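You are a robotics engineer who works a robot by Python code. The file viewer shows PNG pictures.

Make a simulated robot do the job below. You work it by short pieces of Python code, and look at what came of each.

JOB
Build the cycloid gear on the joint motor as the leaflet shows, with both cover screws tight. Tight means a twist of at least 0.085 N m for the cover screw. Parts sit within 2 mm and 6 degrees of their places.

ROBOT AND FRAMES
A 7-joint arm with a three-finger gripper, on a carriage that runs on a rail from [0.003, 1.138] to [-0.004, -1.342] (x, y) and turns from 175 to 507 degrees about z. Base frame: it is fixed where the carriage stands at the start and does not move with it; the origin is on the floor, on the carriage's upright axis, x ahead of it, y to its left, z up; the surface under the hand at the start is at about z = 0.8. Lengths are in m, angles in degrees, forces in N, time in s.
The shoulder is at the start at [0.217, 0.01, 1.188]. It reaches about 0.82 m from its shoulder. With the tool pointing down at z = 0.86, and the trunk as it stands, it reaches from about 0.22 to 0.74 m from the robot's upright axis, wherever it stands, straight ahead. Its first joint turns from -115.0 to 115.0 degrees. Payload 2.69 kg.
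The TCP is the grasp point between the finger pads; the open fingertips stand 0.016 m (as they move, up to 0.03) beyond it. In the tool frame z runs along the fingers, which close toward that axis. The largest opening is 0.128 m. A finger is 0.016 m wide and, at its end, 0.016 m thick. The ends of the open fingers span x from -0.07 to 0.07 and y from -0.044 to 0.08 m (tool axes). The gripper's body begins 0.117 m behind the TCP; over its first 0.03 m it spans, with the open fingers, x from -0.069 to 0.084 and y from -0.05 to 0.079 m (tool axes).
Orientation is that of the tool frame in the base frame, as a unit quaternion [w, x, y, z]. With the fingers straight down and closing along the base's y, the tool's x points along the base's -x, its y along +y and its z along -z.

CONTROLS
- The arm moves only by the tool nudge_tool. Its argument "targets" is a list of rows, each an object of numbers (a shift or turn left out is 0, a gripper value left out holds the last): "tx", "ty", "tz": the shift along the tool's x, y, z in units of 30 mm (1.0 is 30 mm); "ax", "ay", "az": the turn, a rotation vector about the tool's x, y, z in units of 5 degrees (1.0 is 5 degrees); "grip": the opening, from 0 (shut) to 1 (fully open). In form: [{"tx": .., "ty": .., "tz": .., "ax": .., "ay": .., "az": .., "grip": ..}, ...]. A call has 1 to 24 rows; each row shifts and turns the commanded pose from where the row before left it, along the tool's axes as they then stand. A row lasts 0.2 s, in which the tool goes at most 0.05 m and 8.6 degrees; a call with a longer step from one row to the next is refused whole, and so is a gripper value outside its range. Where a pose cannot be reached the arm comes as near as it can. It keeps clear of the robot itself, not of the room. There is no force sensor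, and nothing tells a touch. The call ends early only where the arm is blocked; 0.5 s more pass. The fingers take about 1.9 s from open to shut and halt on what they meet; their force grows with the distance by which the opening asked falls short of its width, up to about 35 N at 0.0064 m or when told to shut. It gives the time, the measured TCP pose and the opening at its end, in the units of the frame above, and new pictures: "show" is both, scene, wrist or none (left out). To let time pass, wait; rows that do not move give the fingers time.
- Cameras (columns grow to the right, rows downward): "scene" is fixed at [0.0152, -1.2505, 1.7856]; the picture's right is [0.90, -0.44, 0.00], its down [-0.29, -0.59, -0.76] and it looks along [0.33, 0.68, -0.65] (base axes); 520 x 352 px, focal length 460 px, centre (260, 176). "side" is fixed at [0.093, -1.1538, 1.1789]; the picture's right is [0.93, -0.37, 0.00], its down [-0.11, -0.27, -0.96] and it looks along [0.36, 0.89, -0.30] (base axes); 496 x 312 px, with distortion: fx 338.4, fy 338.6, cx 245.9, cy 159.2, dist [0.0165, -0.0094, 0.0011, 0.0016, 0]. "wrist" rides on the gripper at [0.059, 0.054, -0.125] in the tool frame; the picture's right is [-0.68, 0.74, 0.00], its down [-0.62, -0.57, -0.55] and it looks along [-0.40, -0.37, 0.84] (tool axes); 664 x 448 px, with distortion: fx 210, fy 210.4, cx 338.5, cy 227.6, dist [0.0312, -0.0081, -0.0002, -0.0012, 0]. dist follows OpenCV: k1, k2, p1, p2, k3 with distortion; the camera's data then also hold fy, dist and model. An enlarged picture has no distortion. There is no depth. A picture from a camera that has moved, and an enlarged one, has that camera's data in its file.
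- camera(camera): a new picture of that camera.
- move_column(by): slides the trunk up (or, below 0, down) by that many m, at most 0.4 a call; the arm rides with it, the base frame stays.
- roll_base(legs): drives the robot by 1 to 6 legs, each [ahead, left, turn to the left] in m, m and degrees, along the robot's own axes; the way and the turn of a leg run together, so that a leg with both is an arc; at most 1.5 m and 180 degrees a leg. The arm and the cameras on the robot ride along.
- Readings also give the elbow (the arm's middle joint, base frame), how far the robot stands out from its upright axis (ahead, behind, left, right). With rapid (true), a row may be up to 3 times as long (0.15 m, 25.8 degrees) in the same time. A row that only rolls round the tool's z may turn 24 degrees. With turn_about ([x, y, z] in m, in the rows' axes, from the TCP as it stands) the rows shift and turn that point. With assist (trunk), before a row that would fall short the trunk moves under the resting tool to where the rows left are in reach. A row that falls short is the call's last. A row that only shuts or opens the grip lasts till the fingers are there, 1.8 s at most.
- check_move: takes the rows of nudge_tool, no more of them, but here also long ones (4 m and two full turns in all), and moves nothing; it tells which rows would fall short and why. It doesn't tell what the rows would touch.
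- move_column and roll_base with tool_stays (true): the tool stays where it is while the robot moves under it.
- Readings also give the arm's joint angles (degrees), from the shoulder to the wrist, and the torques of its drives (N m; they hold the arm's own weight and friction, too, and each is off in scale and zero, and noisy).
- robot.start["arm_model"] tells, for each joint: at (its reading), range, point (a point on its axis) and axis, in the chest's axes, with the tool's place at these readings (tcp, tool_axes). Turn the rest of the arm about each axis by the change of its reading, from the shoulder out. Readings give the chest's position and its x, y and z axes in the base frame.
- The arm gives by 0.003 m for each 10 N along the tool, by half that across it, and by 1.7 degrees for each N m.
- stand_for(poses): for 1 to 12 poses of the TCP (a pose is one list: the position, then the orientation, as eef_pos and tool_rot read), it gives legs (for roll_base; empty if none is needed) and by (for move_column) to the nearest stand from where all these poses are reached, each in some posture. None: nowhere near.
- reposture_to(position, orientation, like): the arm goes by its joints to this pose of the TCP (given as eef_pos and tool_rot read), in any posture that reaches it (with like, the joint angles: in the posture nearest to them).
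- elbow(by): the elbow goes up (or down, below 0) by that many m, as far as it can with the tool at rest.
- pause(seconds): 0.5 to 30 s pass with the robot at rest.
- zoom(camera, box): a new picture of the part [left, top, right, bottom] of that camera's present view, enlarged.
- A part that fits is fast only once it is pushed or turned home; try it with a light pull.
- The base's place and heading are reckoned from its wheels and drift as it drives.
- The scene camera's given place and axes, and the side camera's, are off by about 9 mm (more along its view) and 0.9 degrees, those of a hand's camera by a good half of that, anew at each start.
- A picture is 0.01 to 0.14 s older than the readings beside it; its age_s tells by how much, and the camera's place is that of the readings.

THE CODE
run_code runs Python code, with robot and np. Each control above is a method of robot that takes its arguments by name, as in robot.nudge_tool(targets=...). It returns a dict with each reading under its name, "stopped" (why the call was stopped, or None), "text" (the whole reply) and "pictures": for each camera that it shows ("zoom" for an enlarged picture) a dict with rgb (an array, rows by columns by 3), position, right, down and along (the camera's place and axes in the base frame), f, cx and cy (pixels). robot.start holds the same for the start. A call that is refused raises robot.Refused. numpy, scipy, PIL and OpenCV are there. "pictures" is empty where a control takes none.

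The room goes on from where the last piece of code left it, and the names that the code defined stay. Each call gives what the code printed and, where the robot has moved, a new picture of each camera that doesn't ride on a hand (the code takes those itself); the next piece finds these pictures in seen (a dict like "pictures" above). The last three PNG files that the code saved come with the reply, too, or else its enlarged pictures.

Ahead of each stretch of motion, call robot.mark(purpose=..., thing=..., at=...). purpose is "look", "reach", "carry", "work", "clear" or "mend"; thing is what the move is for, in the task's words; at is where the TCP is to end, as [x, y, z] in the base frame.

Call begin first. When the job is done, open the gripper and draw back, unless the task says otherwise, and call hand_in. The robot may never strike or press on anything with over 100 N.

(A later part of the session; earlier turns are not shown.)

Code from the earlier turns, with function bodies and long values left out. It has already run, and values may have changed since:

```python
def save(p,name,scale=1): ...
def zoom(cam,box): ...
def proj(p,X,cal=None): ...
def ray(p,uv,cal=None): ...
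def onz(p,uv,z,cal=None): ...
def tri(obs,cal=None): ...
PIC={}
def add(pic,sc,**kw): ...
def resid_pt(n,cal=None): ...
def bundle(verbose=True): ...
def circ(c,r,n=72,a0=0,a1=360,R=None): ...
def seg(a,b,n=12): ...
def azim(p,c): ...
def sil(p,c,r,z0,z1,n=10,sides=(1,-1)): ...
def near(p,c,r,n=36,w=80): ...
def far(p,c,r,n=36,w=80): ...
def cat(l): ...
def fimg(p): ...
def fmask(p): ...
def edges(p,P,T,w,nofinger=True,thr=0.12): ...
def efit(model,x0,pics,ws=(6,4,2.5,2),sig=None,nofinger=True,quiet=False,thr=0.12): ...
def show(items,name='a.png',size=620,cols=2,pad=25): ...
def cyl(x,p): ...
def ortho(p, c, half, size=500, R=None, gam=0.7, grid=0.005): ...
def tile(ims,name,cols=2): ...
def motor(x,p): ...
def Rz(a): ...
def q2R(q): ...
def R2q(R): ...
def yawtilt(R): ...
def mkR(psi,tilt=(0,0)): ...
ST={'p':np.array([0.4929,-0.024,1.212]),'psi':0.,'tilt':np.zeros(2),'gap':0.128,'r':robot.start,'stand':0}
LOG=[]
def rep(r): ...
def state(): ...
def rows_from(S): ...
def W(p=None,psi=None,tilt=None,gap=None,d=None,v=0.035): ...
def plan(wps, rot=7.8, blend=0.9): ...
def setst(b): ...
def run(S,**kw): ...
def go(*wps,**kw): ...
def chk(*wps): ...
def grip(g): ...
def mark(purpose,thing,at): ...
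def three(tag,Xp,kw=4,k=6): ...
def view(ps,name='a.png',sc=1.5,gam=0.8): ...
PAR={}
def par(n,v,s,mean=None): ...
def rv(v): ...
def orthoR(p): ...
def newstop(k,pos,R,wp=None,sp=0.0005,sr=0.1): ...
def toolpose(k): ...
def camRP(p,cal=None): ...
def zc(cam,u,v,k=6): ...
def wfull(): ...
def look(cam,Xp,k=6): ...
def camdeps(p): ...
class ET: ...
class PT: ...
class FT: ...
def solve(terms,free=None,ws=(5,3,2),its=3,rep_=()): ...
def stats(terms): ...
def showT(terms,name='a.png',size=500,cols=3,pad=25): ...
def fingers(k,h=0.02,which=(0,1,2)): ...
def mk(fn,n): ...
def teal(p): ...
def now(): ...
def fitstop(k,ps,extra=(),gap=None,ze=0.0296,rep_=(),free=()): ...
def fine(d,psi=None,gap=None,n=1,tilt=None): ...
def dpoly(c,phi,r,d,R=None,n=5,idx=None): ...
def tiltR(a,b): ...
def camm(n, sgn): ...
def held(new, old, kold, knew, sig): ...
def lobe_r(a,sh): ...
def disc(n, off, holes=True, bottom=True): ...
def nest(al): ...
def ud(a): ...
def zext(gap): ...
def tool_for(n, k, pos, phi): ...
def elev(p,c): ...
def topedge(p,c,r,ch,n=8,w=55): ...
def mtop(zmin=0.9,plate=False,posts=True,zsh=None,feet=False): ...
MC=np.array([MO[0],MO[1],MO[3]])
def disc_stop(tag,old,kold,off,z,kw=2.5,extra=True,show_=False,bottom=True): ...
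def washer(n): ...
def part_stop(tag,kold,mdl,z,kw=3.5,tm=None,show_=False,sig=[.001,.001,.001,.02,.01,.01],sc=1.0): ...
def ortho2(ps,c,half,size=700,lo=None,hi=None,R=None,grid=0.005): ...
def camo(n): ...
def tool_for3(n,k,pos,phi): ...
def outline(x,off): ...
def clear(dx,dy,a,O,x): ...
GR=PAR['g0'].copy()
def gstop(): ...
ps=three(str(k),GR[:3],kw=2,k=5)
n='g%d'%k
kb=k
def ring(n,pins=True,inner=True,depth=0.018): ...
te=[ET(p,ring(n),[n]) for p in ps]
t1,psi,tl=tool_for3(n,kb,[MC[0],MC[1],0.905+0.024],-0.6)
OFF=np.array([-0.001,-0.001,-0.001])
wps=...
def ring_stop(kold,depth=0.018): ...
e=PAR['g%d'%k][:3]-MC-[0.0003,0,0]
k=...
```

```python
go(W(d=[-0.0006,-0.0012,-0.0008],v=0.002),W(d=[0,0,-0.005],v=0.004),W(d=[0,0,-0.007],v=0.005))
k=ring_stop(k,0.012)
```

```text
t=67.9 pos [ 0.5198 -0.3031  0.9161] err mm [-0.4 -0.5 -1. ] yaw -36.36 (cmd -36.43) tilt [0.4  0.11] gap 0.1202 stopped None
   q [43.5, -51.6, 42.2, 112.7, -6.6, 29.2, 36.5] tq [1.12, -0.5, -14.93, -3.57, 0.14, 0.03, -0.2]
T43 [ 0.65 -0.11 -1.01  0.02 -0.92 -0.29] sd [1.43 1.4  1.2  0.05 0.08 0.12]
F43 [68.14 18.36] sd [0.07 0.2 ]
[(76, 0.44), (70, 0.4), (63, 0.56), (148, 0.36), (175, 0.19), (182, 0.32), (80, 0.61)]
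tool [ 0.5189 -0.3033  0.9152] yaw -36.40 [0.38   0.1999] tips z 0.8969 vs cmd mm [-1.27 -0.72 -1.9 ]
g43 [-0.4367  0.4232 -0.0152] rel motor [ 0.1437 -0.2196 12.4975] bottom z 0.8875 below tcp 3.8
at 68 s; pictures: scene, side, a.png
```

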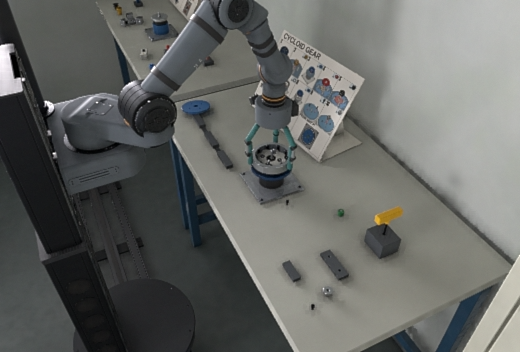

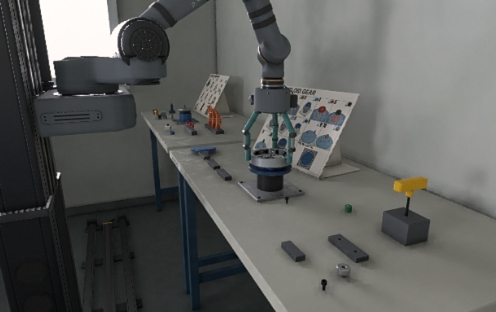

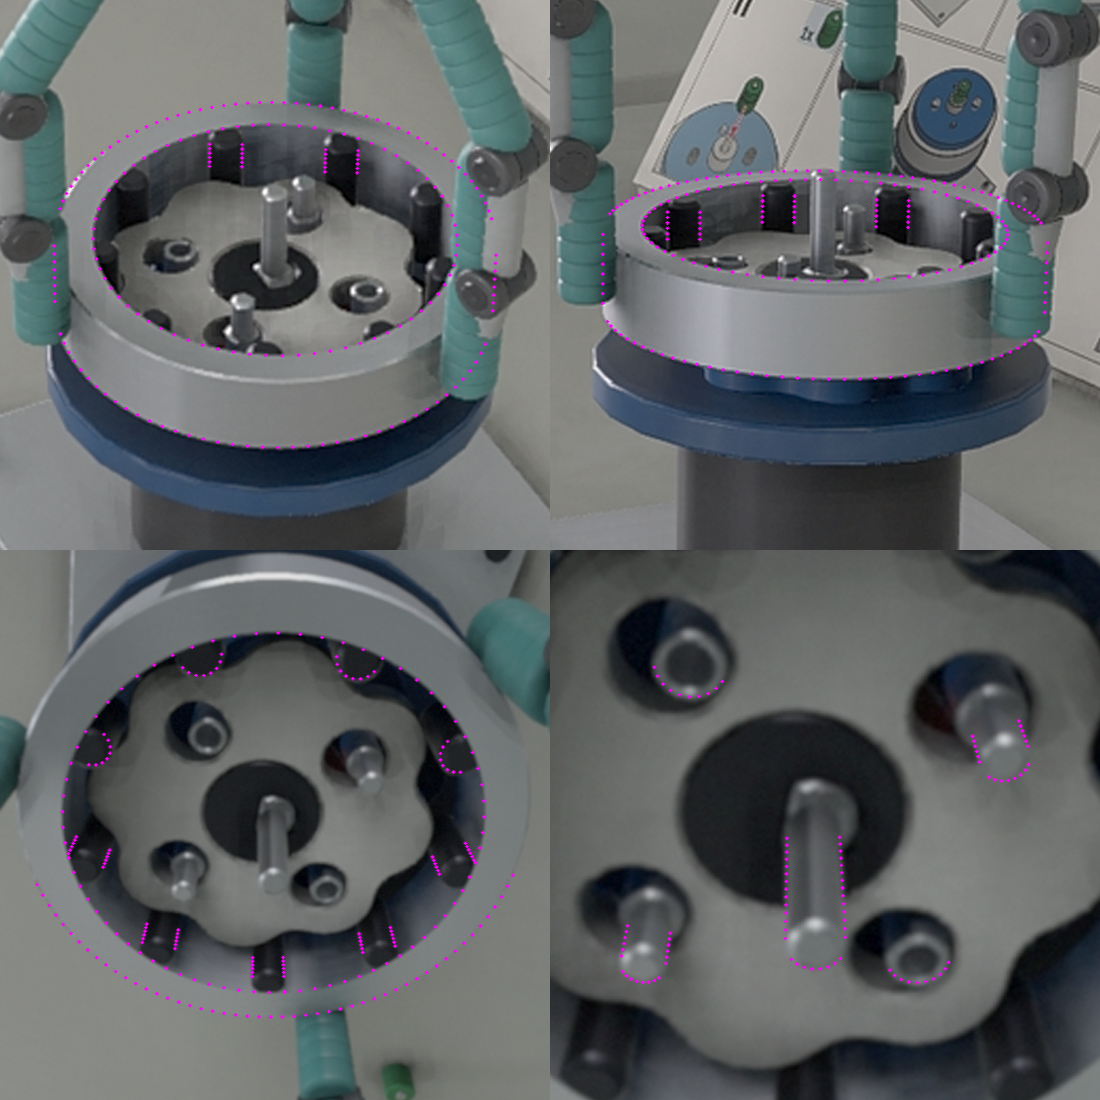

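```python
go(W(d=[0.0001,0.0001,-0.0122],v=0.004))
k=ring_stop(k,0.006)
if PAR['g%d'%k][2]-.024<0.8768:
    mark('clear','pin ring',ST['p']); grip(0.128); 
    k=len(LOG); ps=three(str(k),[MC[0],MC[1],0.89],kw=2,k=5); n='g%d'%k
    par(n,PAR['g%d'%(k-1)],[.001,.001,.001,.02,.01,.01]); te=[ET(p,ring(n,pins=(p['cam']=='wrist'),depth=0.005),[n]) for p in ps]
    ts=fitstop(k,ps,te+[ET(ps[2],mtop(0.9),['motor'],1.0)],ze=0.0158,free=[n]); print(np.degrees(PAR[n][3:]),(PAR[n][:3]-MC)*1000); view(ps,'a.png',1.2)
```

```text
t=69.2 pos [ 0.518  -0.3039  0.9028] err mm [-2.3 -1.4 -2.1] yaw -36.36 (cmd -36.43) tilt [0.25 0.04] gap 0.1202 stopped None
   q [43.6, -51.7, 44.1, 112.6, -6.0, 27.0, 37.1] tq [0.67, 0.08, -14.34, -4.08, 0.15, 0.17, -0.29]
T44 [ 0.68  0.37 -0.34 -0.08 -0.23  0.8 ] sd [1.4  1.33 1.24 0.05 0.08 0.11]
F44 [68.13 18.42] sd [0.08 0.2 ]
[(80, 0.5), (79, 0.65), (62, 0.66), (148, 0.3), (157, 0.2), (169, 0.39), (84, 0.61)]
tool [ 0.5186 -0.3032  0.9038] yaw -36.39 [0.3263 0.1558] tips z 0.8854 vs cmd mm [-1.74 -0.65 -1.12]
g44 [-0.1646  0.3477 -0.121 ] rel motor [-0.2188 -0.0357  1.0277] bottom z 0.8760 below tcp 3.8
t=69.7 pos [ 0.5183 -0.3038  0.9029] err mm [-2.  -1.3 -2. ] yaw -36.36 (cmd -36.43) tilt [0.25 0.04] gap 0.1278 stopped None
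   q [43.5, -51.7, 44.2, 112.5, -6.0, 27.0, 37.1] tq [1.12, -0.18, -13.58, -3.06, 0.2, 0.04, -0.28]
T45 [ 0.56  0.24 -1.44 -0.09 -0.21  0.91] sd [1.41 1.33 1.25 0.05 0.08 0.11]
F45 [72.23 15.52] sd [0.07 0.19]
[(79, 0.52), (81, 0.53), (80, 0.61), (140, 0.3), (143, 0.16), (169, 0.29), (83, 0.5)]
tool [ 0.5188 -0.3031  0.904 ] yaw -36.45 [0.3138 0.1311] tips z 0.8884 vs cmd mm [-1.46 -0.54 -0.96]
[-0.4336  0.045   0.0001] [ 0.0773 -0.1985  0.0525]
at 70 s; pictures: scene, side, a.png
```

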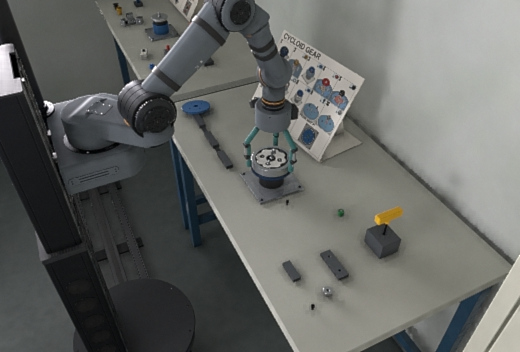

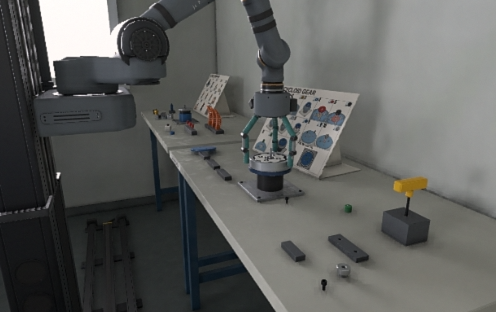

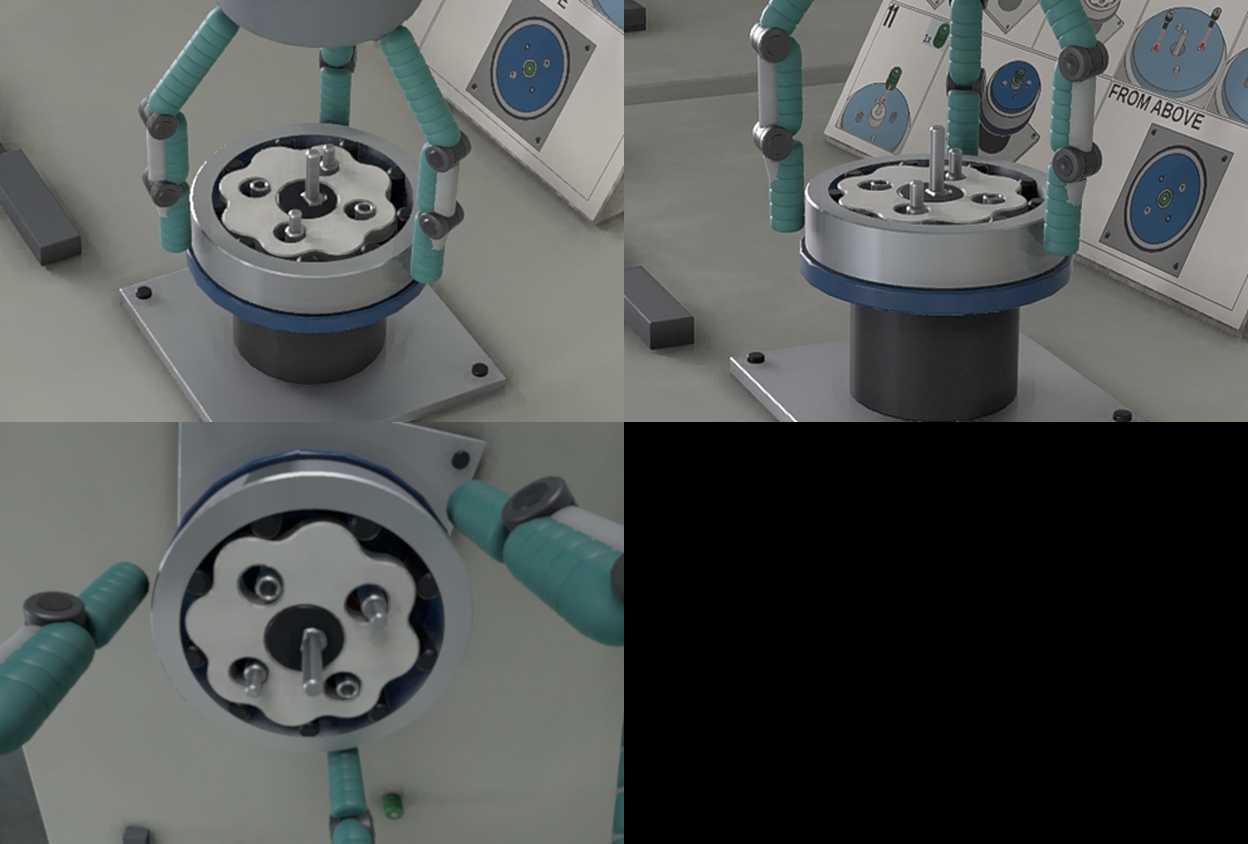

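```python
Pw=np.array([PAR['p_c%d'%i] for i in (1,2,3,4)]); c=Pw.mean(0); nrm=np.cross(Pw[0]-Pw[2],Pw[3]-Pw[1]); nrm/=np.linalg.norm(nrm); nrm*=np.sign(nrm[2]); ax=np.cross([0,0,1],nrm); tl=ax/np.linalg.norm(ax)*np.arccos(nrm[2])
v=rv(tl).T@(Pw[1]-Pw[3]); par('c0',[*c,np.arctan2(v[1],v[0]),tl[0],tl[1]],[.002,.002,.002,.05,.05,.05])
def cover(n,holes=True,centre=True):
    def fn(p):
        x=PAR[n]; Ro,th,rc,Rh,r1,r2=PAR['cshape']; R=tiltR(x[4],x[5]); c=x[:3]; u=R[:,2]; az=azim(p,c)
        l=[circ(c-u*0.0003,Ro-.0002,60,az+95,az+265,R),circ(c-u*(th-.0003),Ro-.0002,60,az-75,az+75,R)]
        if p['cam']!='side':
            if centre: l.append(circ(c-u*.0005,rc,24,R=R))
            if holes:
                for i in range(4): l.append(circ(c-u*.0005+R@(Rh*ud(np.degrees(x[3])+90*i)),(r1,r2)[i%2],14,R=R))
        return l
    return fn
par('cshape',[0.054,0.007,0.0085,0.0275,0.0033,0.0033],[.003,.002,.002,.0005,.001,.001])
PIC['sCo']=look('scene',c); PIC['dCo']=look('side',c); PIC['w0C']=PIC['wB']
tc=[ET(PIC[n],cover('c0'),['c0','cshape']) for n in ('sB','dB','wB','sCo','dCo','wCov29')]
solve(tc,free=['c0','cshape'],ws=(8,5,3,2),rep_=['c0','cshape']); stats(tc); print(np.degrees(PAR['c0'][3:])); showT(tc,'a.png',size=500)
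C0=PAR['c0'].copy(); Rc=tiltR(C0[4],C0[5])
tile([ortho(PIC['wB'],C0[:3],.06,700,Rc,grid=.01),ortho(PIC['sCo'],C0[:3],.06,700,Rc,grid=.01),ortho(PIC['w1B'],[0.43,0.1,0.8128],.15,700,grid=.01),ortho(PIC['wB'],[0.43,0.12,0.8128],.13,700,grid=.01)],'b.png')
```

```text
c0 [ 449.71  189.12  815.13  267.85 -153.78   29.74] sd [0.04 0.05 0.06 2.23 1.09 0.93]
cshape [54.06  8.41  8.07 27.57  3.06  3.04] sd [0.05 0.09 0.07 0.06 0.06 0.06]
[(200, 0.25), (119, 0.28), (166, 0.35), (200, 0.34), (117, 0.25), (140, 0.47)]
[15.3467 -8.8111  1.7042]
at 70 s; pictures: a.png, b.png
```

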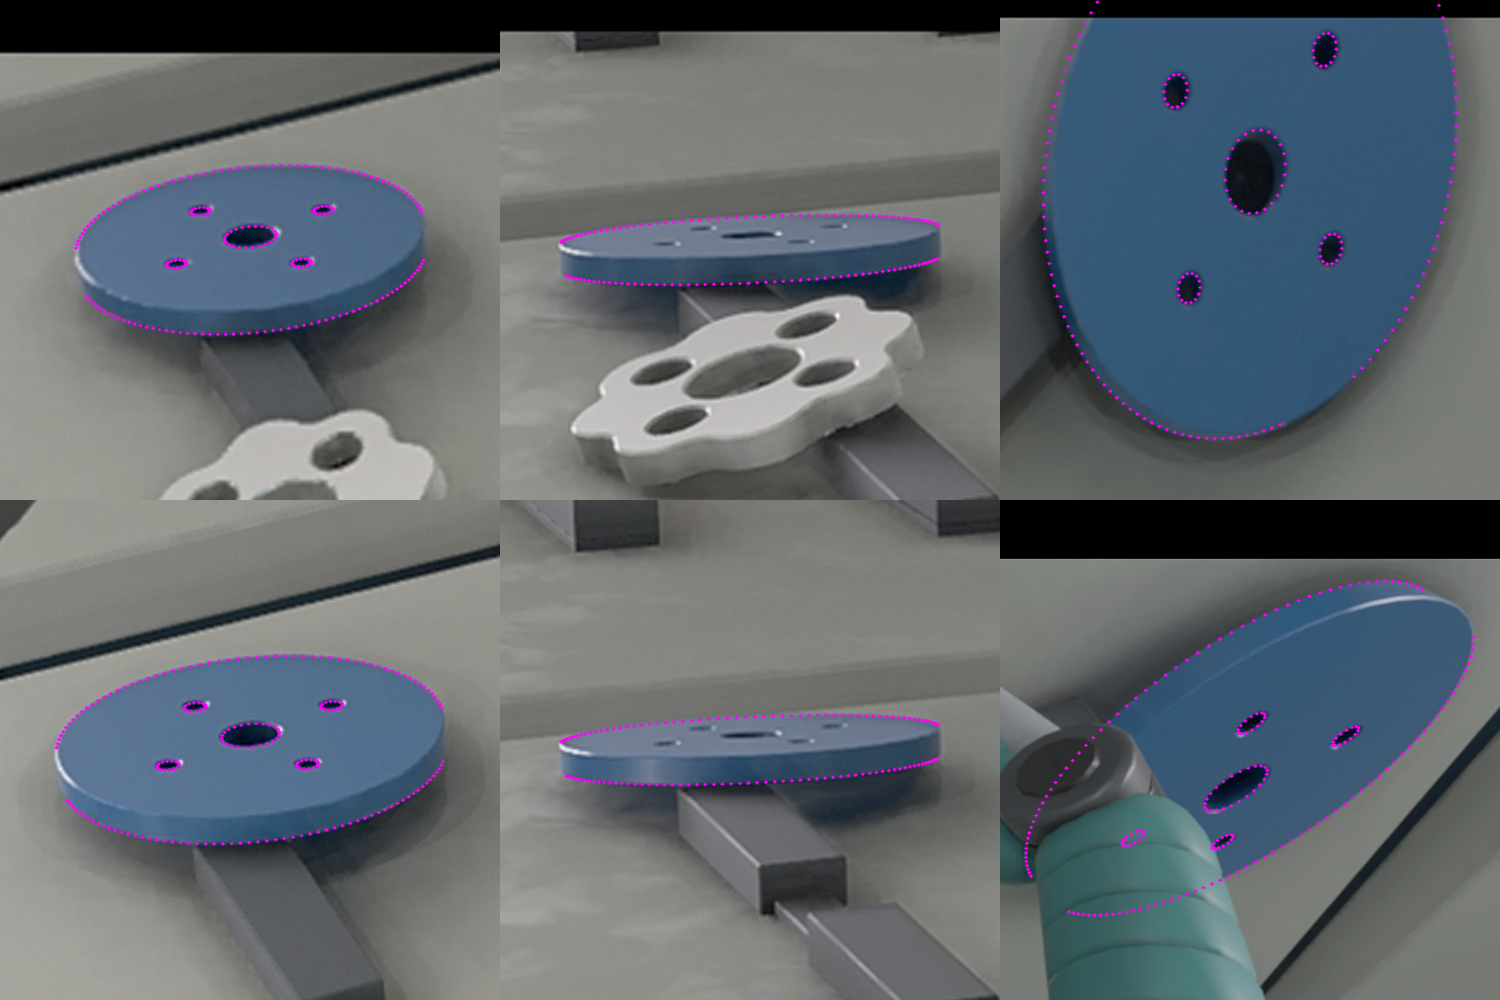

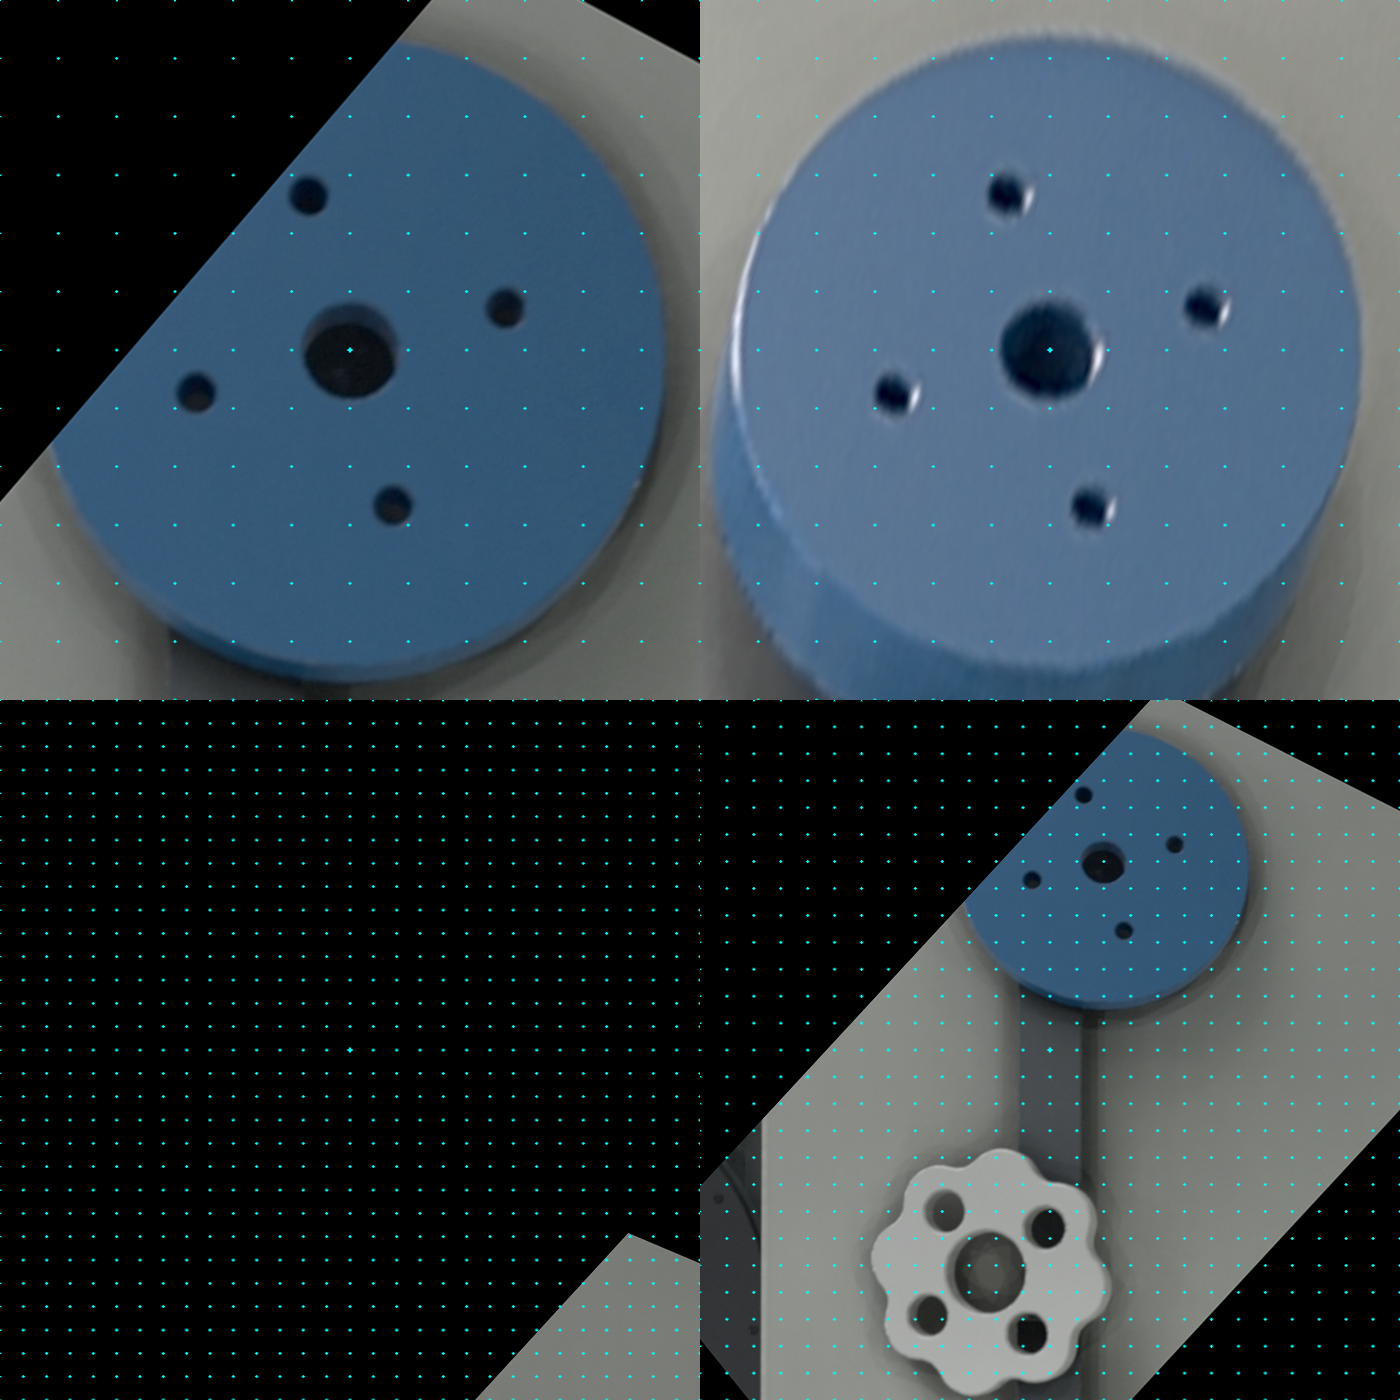

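```python
nc=Rc[:,2]; tlc=np.degrees(C0[4:6]); psi=-71
tgt=C0[:3]+nc*(zext(0.108)-0.006); print(tgt,zext(.108),zext(.12))
OFF=np.array([-0.0008,-0.0006,-0.001])
wps=[W(d=[0,0,0.02],v=0.015),W(d=[0,0,0.04],v=0.03),W([0.51,-0.25,0.985],psi=-41,gap=0.120),W(tgt-OFF+nc*0.095+[0.005,-0.05,0],psi=psi+3,tilt=tlc*0.85,v=0.04),W(tgt-OFF+nc*0.04,psi=psi,tilt=tlc,v=0.03),W(tgt-OFF+nc*0.002,v=0.016)]
chk(*wps); mark('reach','cover',tgt); go(*wps)
k=len(LOG); ps=three(str(k),C0[:3],kw=2.2)
tc2=tc[3:5]+[ET(ps[2],cover('c0'),['c0','cshape'])]
ts=fitstop(k,ps,tc2,ze=zext(0.12),free=['c0','cshape'],rep_=['c0','cshape']); print(np.degrees(PAR['c0'][3:]))
C0=PAR['c0'].copy(); tgt=C0[:3]+nc*(zext(0.108)-0.006); print('to go',(tgt-toolpose(k)[0])*1000)
view(ps,'a.png',1.3)
```

```text
[0.4502 0.1915 0.8307] 0.021747929470998694 0.01855699678629191
21 rows; every row is in reach
t=74.4 pos [0.4502 0.1906 0.8337] err mm [-0.8 -1.8  0. ] yaw -70.82 (cmd -71.00) tilt [-8.6   1.75] gap 0.12 stopped None
   q [-24.6, -33.4, 77.1, 53.5, -22.1, 67.7, 112.6] tq [1.11, -0.52, -17.95, -4.55, 0.1, 0.2, -0.18]
T46 [ 1.74  0.95 -0.4  -0.57 -0.36 -0.81] sd [1.48 1.38 1.32 0.11 0.26 0.21]
F46 [68.15 18.72] sd [0.07 0.23]
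c0 [ 449.6   189.11  815.47  266.96 -152.     29.15] sd [0.09 0.21 0.14 2.94 1.85 1.45]
cshape [53.59  8.72  8.14 27.52  3.11  3.13] sd [0.09 0.17 0.08 0.08 0.08 0.07]
[(90, 0.53), (90, 0.6), (89, 0.64), (200, 0.19), (118, 0.17), (175, 0.39)]
tool [0.4497 0.1908 0.8324] yaw -70.82 [-8.4694  1.8377] tips z 0.8137 vs cmd mm [-1.32 -1.61 -1.29]
[15.2958 -8.709   1.67  ]
to go [ 0.3407  0.6867 -1.3474]
at 74 s; pictures: scene, side, a.png
```

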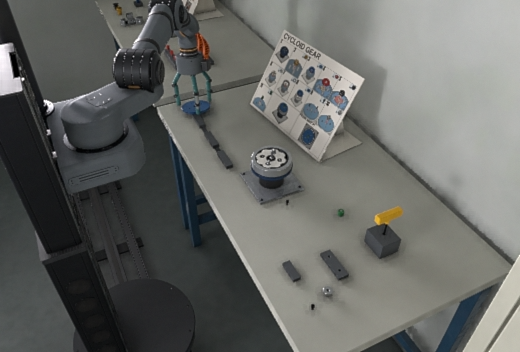

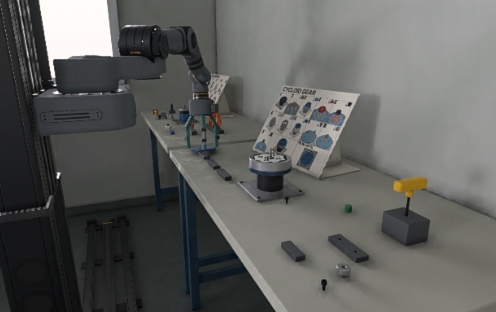

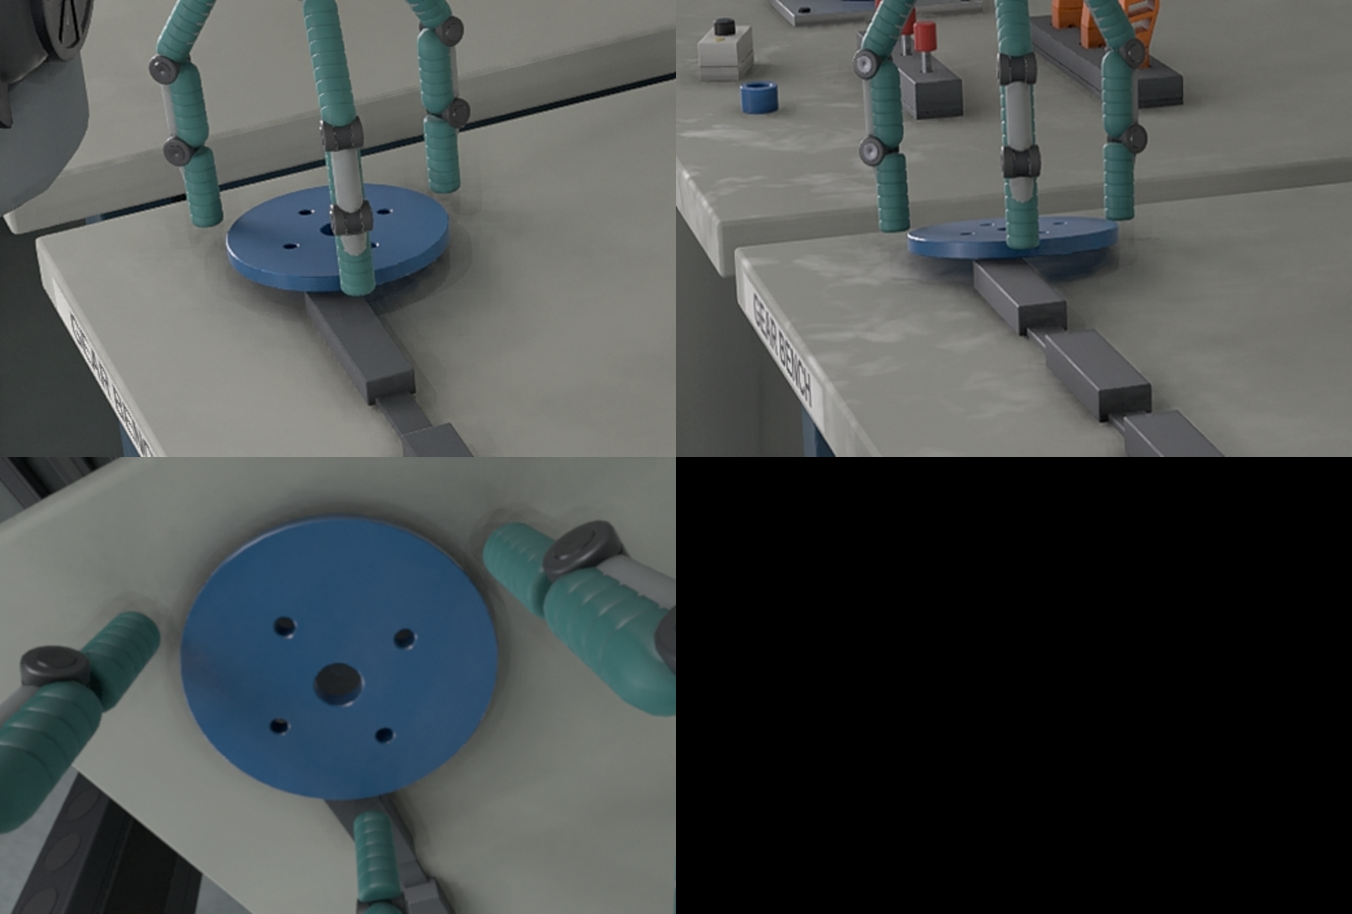

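```python
fine([0.0003,0.0005,-0.0014],gap=0.1015)
k=len(LOG); ps=three(str(k),C0[:3],kw=2.2); n='c%d'%k; kb=k
par(n,C0,[.002,.002,.001,.03,.02,.02]); PAR['cshape'][:2]=[0.054,0.0084]
te=[ET(p,cover(n),[n,'cshape']) for p in ps]
ts=fitstop(k,ps,te,ze=zext(0.108),free=[n,'cshape'],rep_=[n,'cshape']); print(np.degrees(PAR[n][3:]), toolpose(k)[1].T@(PAR[n][:3]-toolpose(k)[0])*1000)
t1,psi,tl=tool_for3(n,kb,[MC[0],MC[1],0.916+0.008],np.degrees(PAR['motor'][6])); print(t1,psi,tl)
showT(te,size=600)
```

```text
t=75.6 pos [0.4511 0.1918 0.8321] err mm [-0.2 -1.1 -0.2] yaw -70.82 (cmd -71.00) tilt [-8.6   1.75] gap 0.1078 stopped None
   q [-24.9, -33.0, 77.4, 53.0, -22.2, 68.0, 112.4] tq [0.26, 0.34, -17.59, -5.07, -0.09, 0.49, -0.26]
T47 [ 1.94  0.45 -0.54 -0.61  0.4  -0.39] sd [1.52 1.5  1.41 0.12 0.3  0.25]
F47 [61.73 22.52] sd [0.08 0.29]
c47 [ 449.61  189.43  815.25  266.53 -148.91   28.09] sd [0.1  0.23 0.16 3.17 2.02 1.63]
cshape [53.5   8.54  8.21 27.57  3.14  3.1 ] sd [0.1  0.18 0.09 0.09 0.08 0.08]
[(80, 0.72), (86, 0.7), (74, 0.64), (163, 0.27), (87, 0.12), (180, 0.46)]
tool [0.4504 0.1921 0.8316] yaw -70.84 [-8.4714  1.8822] tips z 0.8090 vs cmd mm [-0.95 -0.87 -0.71]
[15.2709 -8.5321  1.6093] [-0.1215 -0.2886 16.5326]
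[ 0.5189 -0.3029  0.9405] -41.458491842059686 [-0.0815  0.2664]
at 76 s; pictures: scene, side, a.png
```

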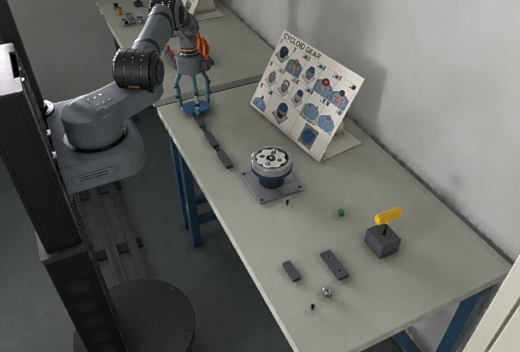

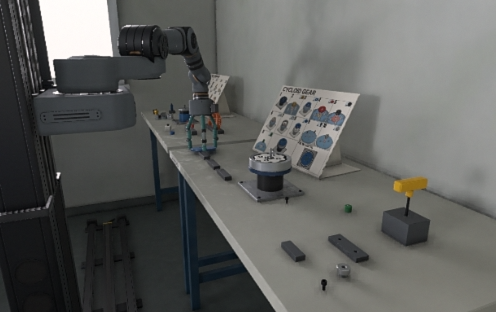

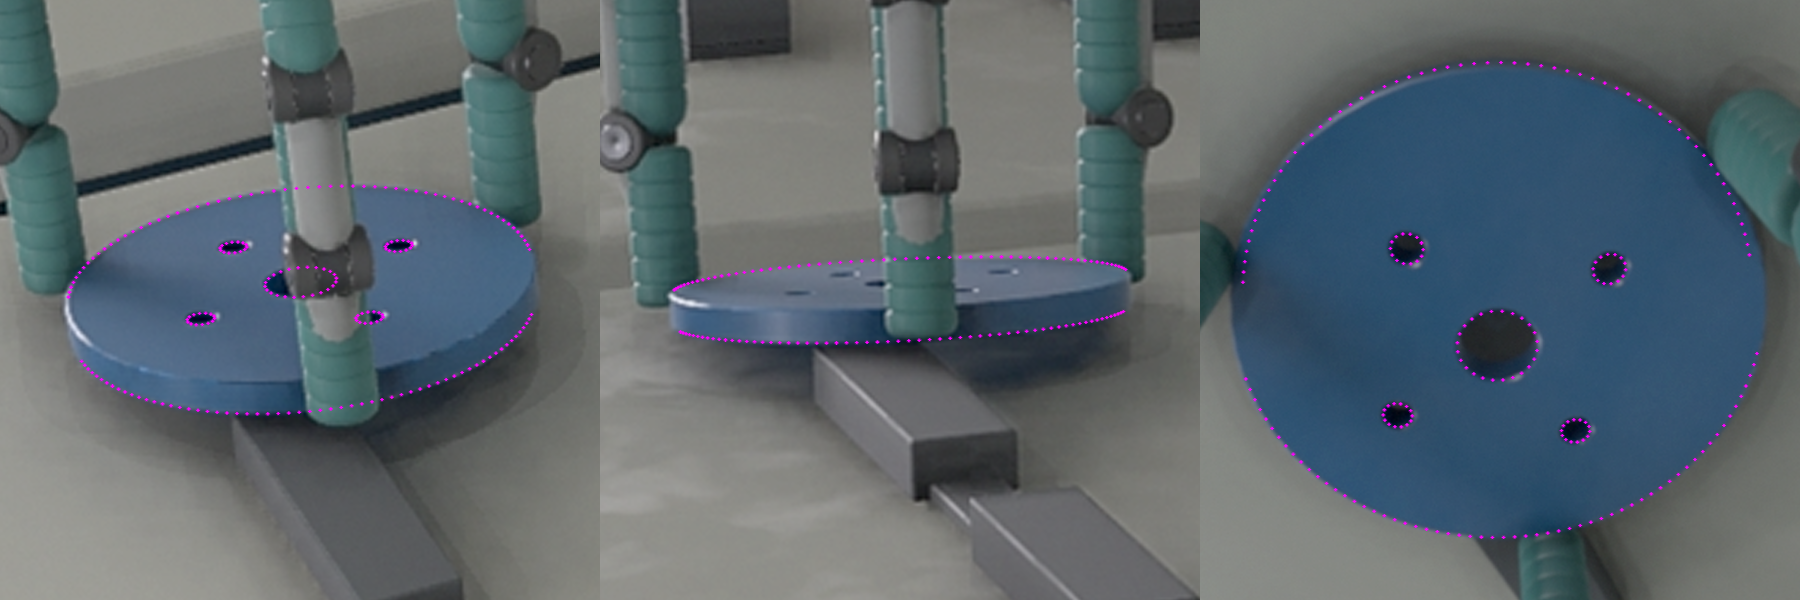

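```python
print(len(LOG),ST['r']['time_s'],ST['r']['eef_pos'],ST['r']['finger_gap'],state(),n,kb)
def cover(n,holes=True,centre=True):
    def fn(p):
        x=PAR[n]; Ro,th,rc,Rh,r1,r2=PAR['cshape']; R=tiltR(x[4],x[5]); c=x[:3]; u=R[:,2]; az=azim(p,c)
        if p['cam']=='wrist': l=[circ(c-u*0.0006,Ro,100,az+52,az+308,R),circ(c-u*(th-.0006),Ro,14,az-22,az+22,R)]
        else: l=[circ(c-u*0.0003,Ro-.0003,60,az+95,az+265,R),circ(c-u*(th-.0003),Ro-.0003,60,az-75,az+75,R)]
        if p['cam']!='side':
            if centre: l.append(circ(c-u*.0005,rc,24,R=R))
            if holes:
                for i in range(4): l.append(circ(c-u*.0005+R@(Rh*ud(np.degrees(x[3])+90*i)),(r1,r2)[i%2],14,R=R))
        return l
    return fn
k=len(LOG); ps=three(str(k),C0[:3],kw=2.2)
te=[ET(p,cover(n),[n,'cshape']) for p in ps]
ts=fitstop(k,ps,te,ze=zext(0.108),free=[n,'cshape'],rep_=[n,'cshape']); print(np.degrees(PAR[n][3:]), toolpose(k)[1].T@(PAR[n][:3]-toolpose(k)[0])*1000)
t1,psi,tl=tool_for3(n,kb,[MC[0],MC[1],0.916+0.008],np.degrees(PAR['motor'][6])); print(t1,psi,tl)
OFF=np.array([-0.0008,-0.001,-0.001])
wps=[W(d=nc*0.035,v=0.02),W([0.465,0.11,0.94],psi=-64,tilt=(-6,1)),W([0.512,-0.24,0.99],psi=psi,tilt=(0,0),v=0.04),W(t1-OFF+[0,0,0.036],v=0.028),W(t1-OFF+[0,0,0.022],v=0.014),W(t1-OFF+[0,0,0.001],v=0.011)]
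chk(*wps); showT(te,size=500)
```

```text
47 75.6 [0.4511, 0.1918, 0.8321] 0.1078 [  0.4513   0.1929   0.8323 -71.      -8.8111   1.7042   0.1015] c47 47
T47 [ 1.52  0.67 -0.6  -0.74  0.1  -0.43] sd [1.5  1.47 1.41 0.12 0.29 0.24]
F47 [61.75 22.38] sd [0.08 0.28]
c47 [ 449.71  189.51  815.3   267.9  -151.52   28.45] sd [0.1  0.23 0.16 2.94 1.9  1.56]
cshape [53.68  8.74  8.19 27.52  3.09  3.11] sd [0.1  0.17 0.08 0.09 0.08 0.07]
[(80, 0.7), (86, 0.7), (75, 0.85), (165, 0.19), (88, 0.15), (180, 0.24)]
tool [0.4503 0.1918 0.8315] yaw -70.84 [-8.4952  1.8954] tips z 0.8091 vs cmd mm [-1.09 -1.17 -0.75]
[15.3497 -8.6814  1.6299] [ 0.1506  0.047  16.3742]
[ 0.5189 -0.3034  0.9404] -41.53570464509721 [0.032  0.3217]
21 rows; every row is in reach
at 76 s; pictures: scene, side, a.png
```

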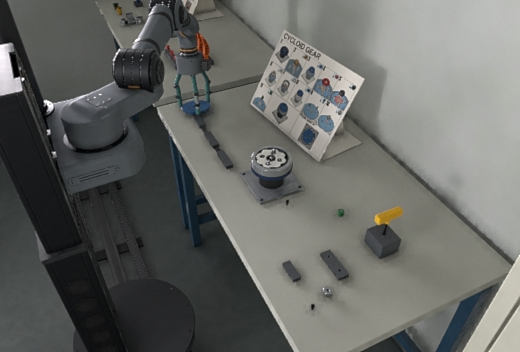

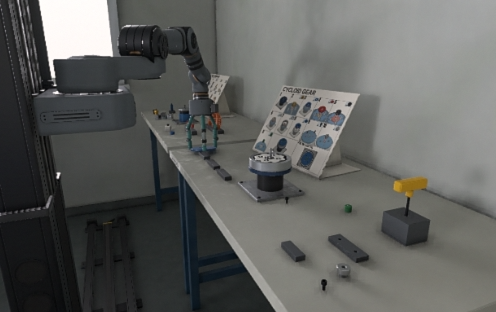

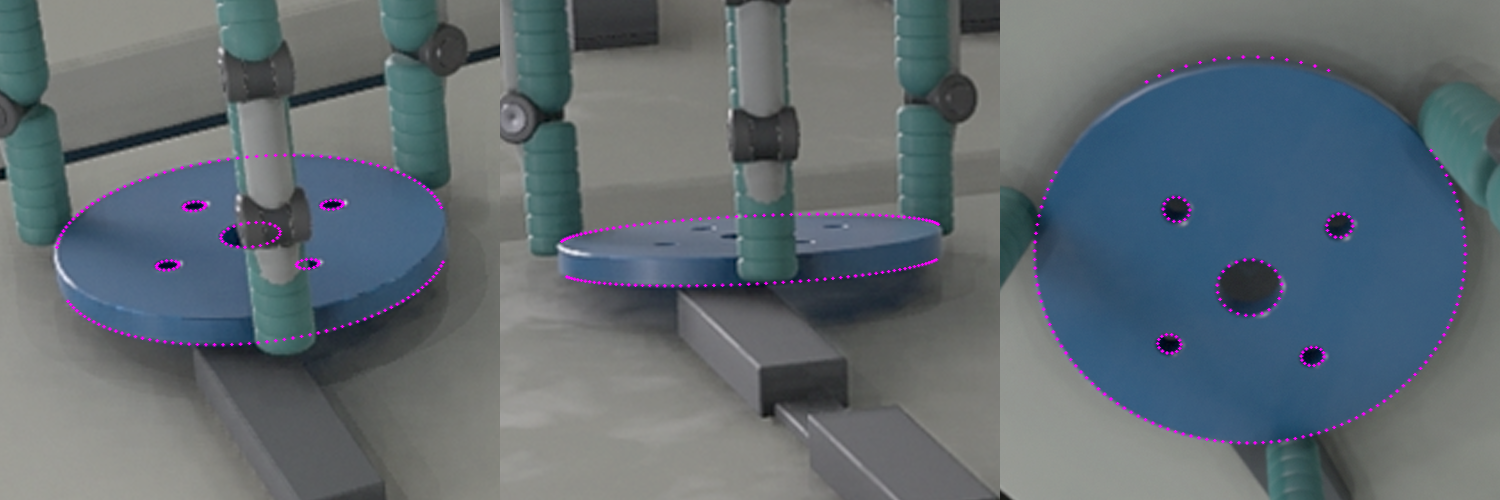

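```python
mark('carry','cover',[MC[0],MC[1],0.924])
go(*wps)
def cover_stop(kold,zsh=None,show_=True):
    k=len(LOG); ps=three(str(k),[MC[0],MC[1],ST['p'][2]-0.018],kw=2.2,k=5.5); n='c%d'%k
    held(n,'c%d'%kold,kold,k,[.001,.001,.001,.02,.01,.01])
    te=[ET(p,cover(n),[n]) for p in ps]
    def base(p):
        cx,cy,zp,zt,rp,Rr,th,rs,zs,rd,zd,Rp=PAR['motor']
        return sil(p,[cx,cy],rs,min(PAR[n][2],zs-.004),zs-.002,8)+[topedge(p,[cx,cy,zs],rs,0.0008,12,80)]
    tm=[ET(ps[2],base,['motor'],1.0)]
    ts=fitstop(k,ps,te+tm,ze=0.0222,free=[n]); print(n,np.degrees(PAR[n][3:]),'rel motor',(PAR[n][:3]-MC)*1000,'top z %.4f'%(PAR[n][2]),'below tcp %.1f'%((toolpose(k)[0][2]-PAR[n][2])*1000))
    if show_: show([(t.p,t.curves()) for t in te[:2]]+[(ps[2],te[2].curves()+tm[0].curves())],'a.png',560,3)
    return k
k=cover_stop(kb)
```

```text
t=80.3 pos [ 0.5177 -0.3031  0.9408] err mm [-2.  -0.7 -1.6] yaw -41.69 (cmd -41.54) tilt [-0.13  0.3 ] gap 0.1078 stopped None
   q [44.9, -53.8, 38.7, 111.6, -9.1, 34.8, 42.0] tq [0.72, -0.55, -14.02, -3.92, 0.16, 0.02, -0.21]
T48 [-0.01 -0.22 -1.01  0.47 -0.11  0.13] sd [1.46 1.44 1.3  0.06 0.1  0.12]
F48 [61.62 21.96] sd [0.07 0.19]
[(79, 0.47), (80, 0.66), (78, 0.55), (164, 0.23), (82, 0.18), (182, 0.15), (28, 0.52)]
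tool [ 0.5184 -0.3031  0.9416] yaw -41.70 [-0.1181  0.306 ] tips z 0.9197 vs cmd mm [-1.32 -0.72 -0.75]
c48 [44.3222 -0.0946  0.273 ] rel motor [-0.4641  0.2475 26.2533] top z 0.9252 below tcp 16.4
at 80 s; pictures: scene, side, a.png
```

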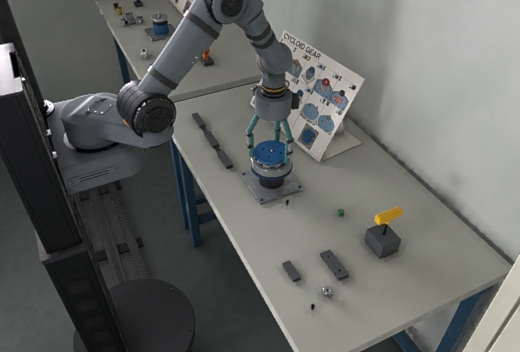

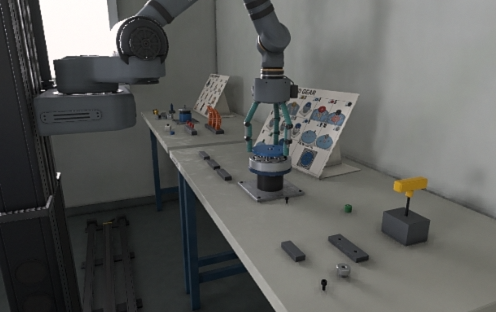

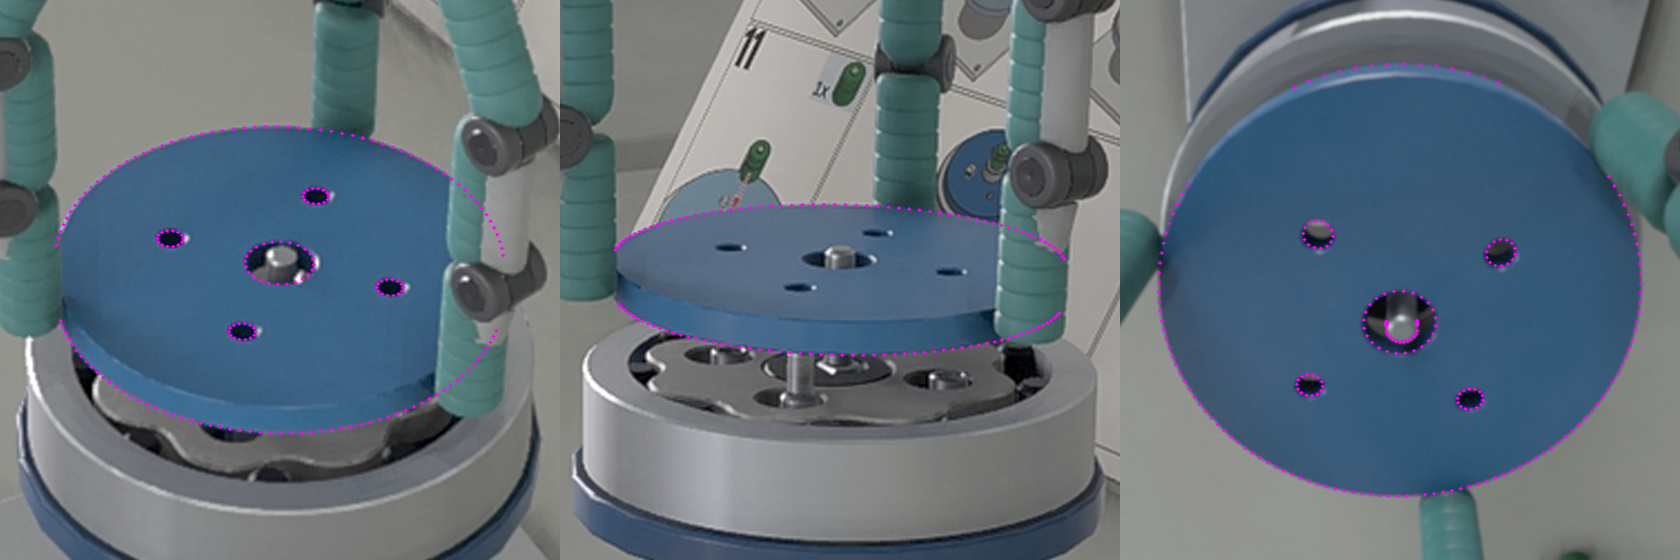

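```python
fine([0.0002,-0.0005,-0.004],psi=ST['psi']+0.55,n=2)
k=cover_stop(k)
```

```text
t=80.9 pos [ 0.5187 -0.3039  0.9375] err mm [-1.2 -1.  -0.9] yaw -41.22 (cmd -40.99) tilt [ 0.36 -0.01] gap 0.1078 stopped None
   q [45.4, -53.9, 39.3, 111.7, -7.9, 33.6, 40.7] tq [0.7, -0.47, -14.12, -3.79, 0.12, 0.01, -0.21]
T49 [-0.22  0.51 -0.4   0.2  -0.71  0.39] sd [1.47 1.44 1.29 0.06 0.1  0.12]
F49 [61.67 22.04] sd [0.07 0.19]
[(79, 0.5), (76, 0.38), (73, 0.58), (163, 0.22), (85, 0.29), (184, 0.15), (28, 0.45)]
tool [ 0.5187 -0.3041  0.9377] yaw -41.15 [0.3176 0.0624] tips z 0.9156 vs cmd mm [-1.16 -1.24 -0.7 ]
c49 [44.9062  0.4013  0.0949] rel motor [-0.0462 -0.6687 22.2787] top z 0.9212 below tcp 16.4
at 81 s; pictures: scene, side, a.png
```

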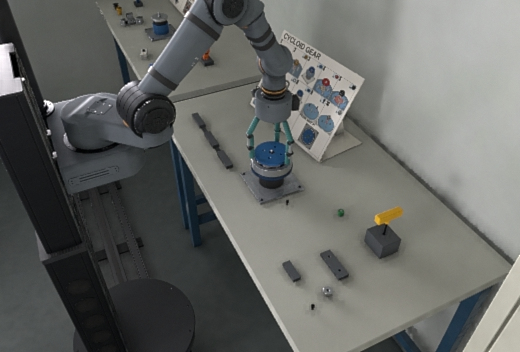

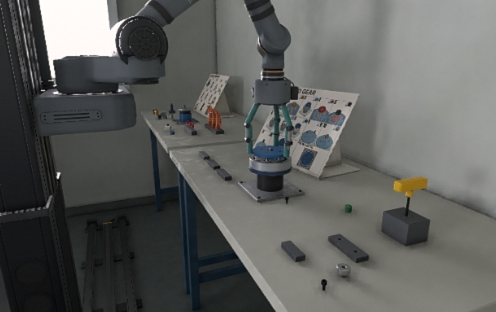

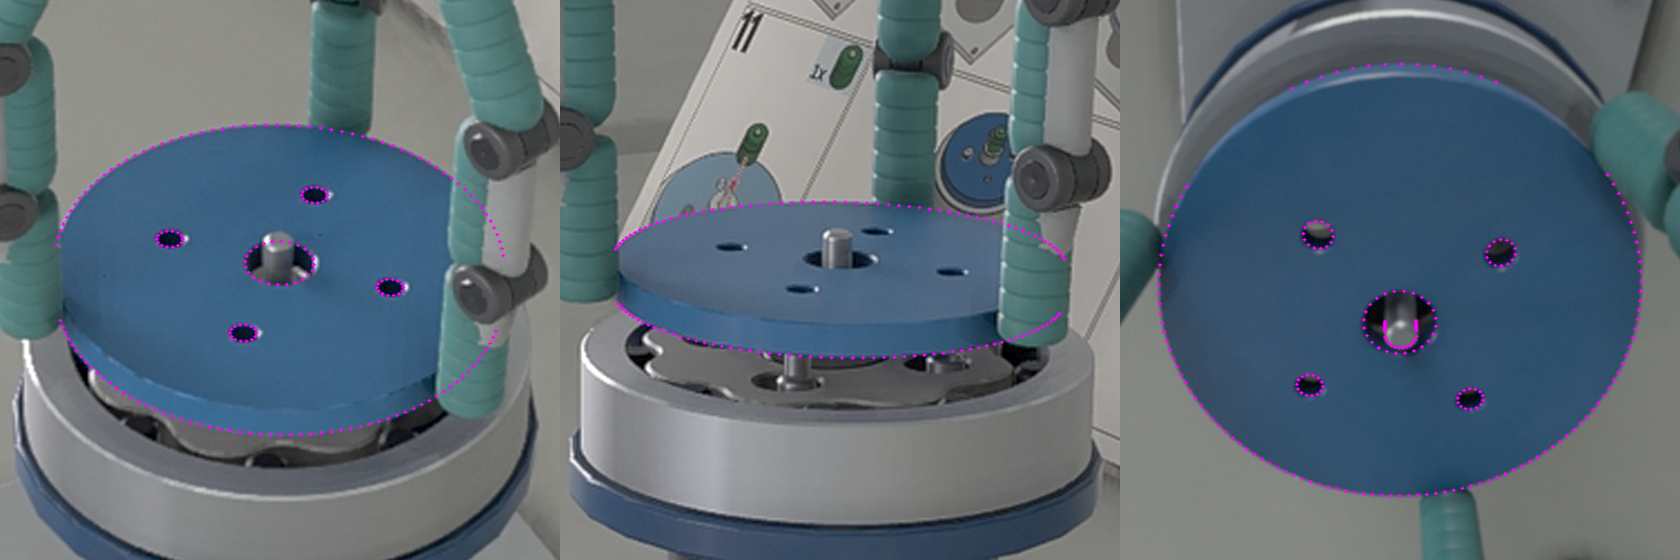

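```python
go(W(d=[0.0,0.0006,-0.001],v=0.002),W(d=[0,0,-0.005],v=0.003))
k=cover_stop(k)
```

```text
t=82.3 pos [ 0.5189 -0.3027  0.9315] err mm [-1.  -0.4 -0.9] yaw -41.22 (cmd -40.99) tilt [ 0.36 -0.01] gap 0.1078 stopped None
   q [45.3, -54.1, 40.3, 111.8, -7.7, 32.4, 41.4] tq [0.14, -0.69, -13.76, -3.59, 0.24, 0.37, -0.23]
T50 [-0.41  0.64 -1.28 -0.5  -0.33  0.58] sd [1.47 1.43 1.29 0.06 0.1  0.12]
F50 [61.62 22.07] sd [0.07 0.2 ]
[(79, 0.48), (80, 0.55), (79, 0.54), (161, 0.25), (84, 0.27), (180, 0.16), (28, 0.16)]
tool [ 0.5186 -0.3031  0.9314] yaw -41.23 [0.3098 0.0968] tips z 0.9093 vs cmd mm [-1.26 -0.8  -1.02]
c50 [44.7788  0.3549 -0.001 ] rel motor [-0.2015  0.3823 15.9796] top z 0.9149 below tcp 16.4
at 82 s; pictures: scene, side, a.png
```

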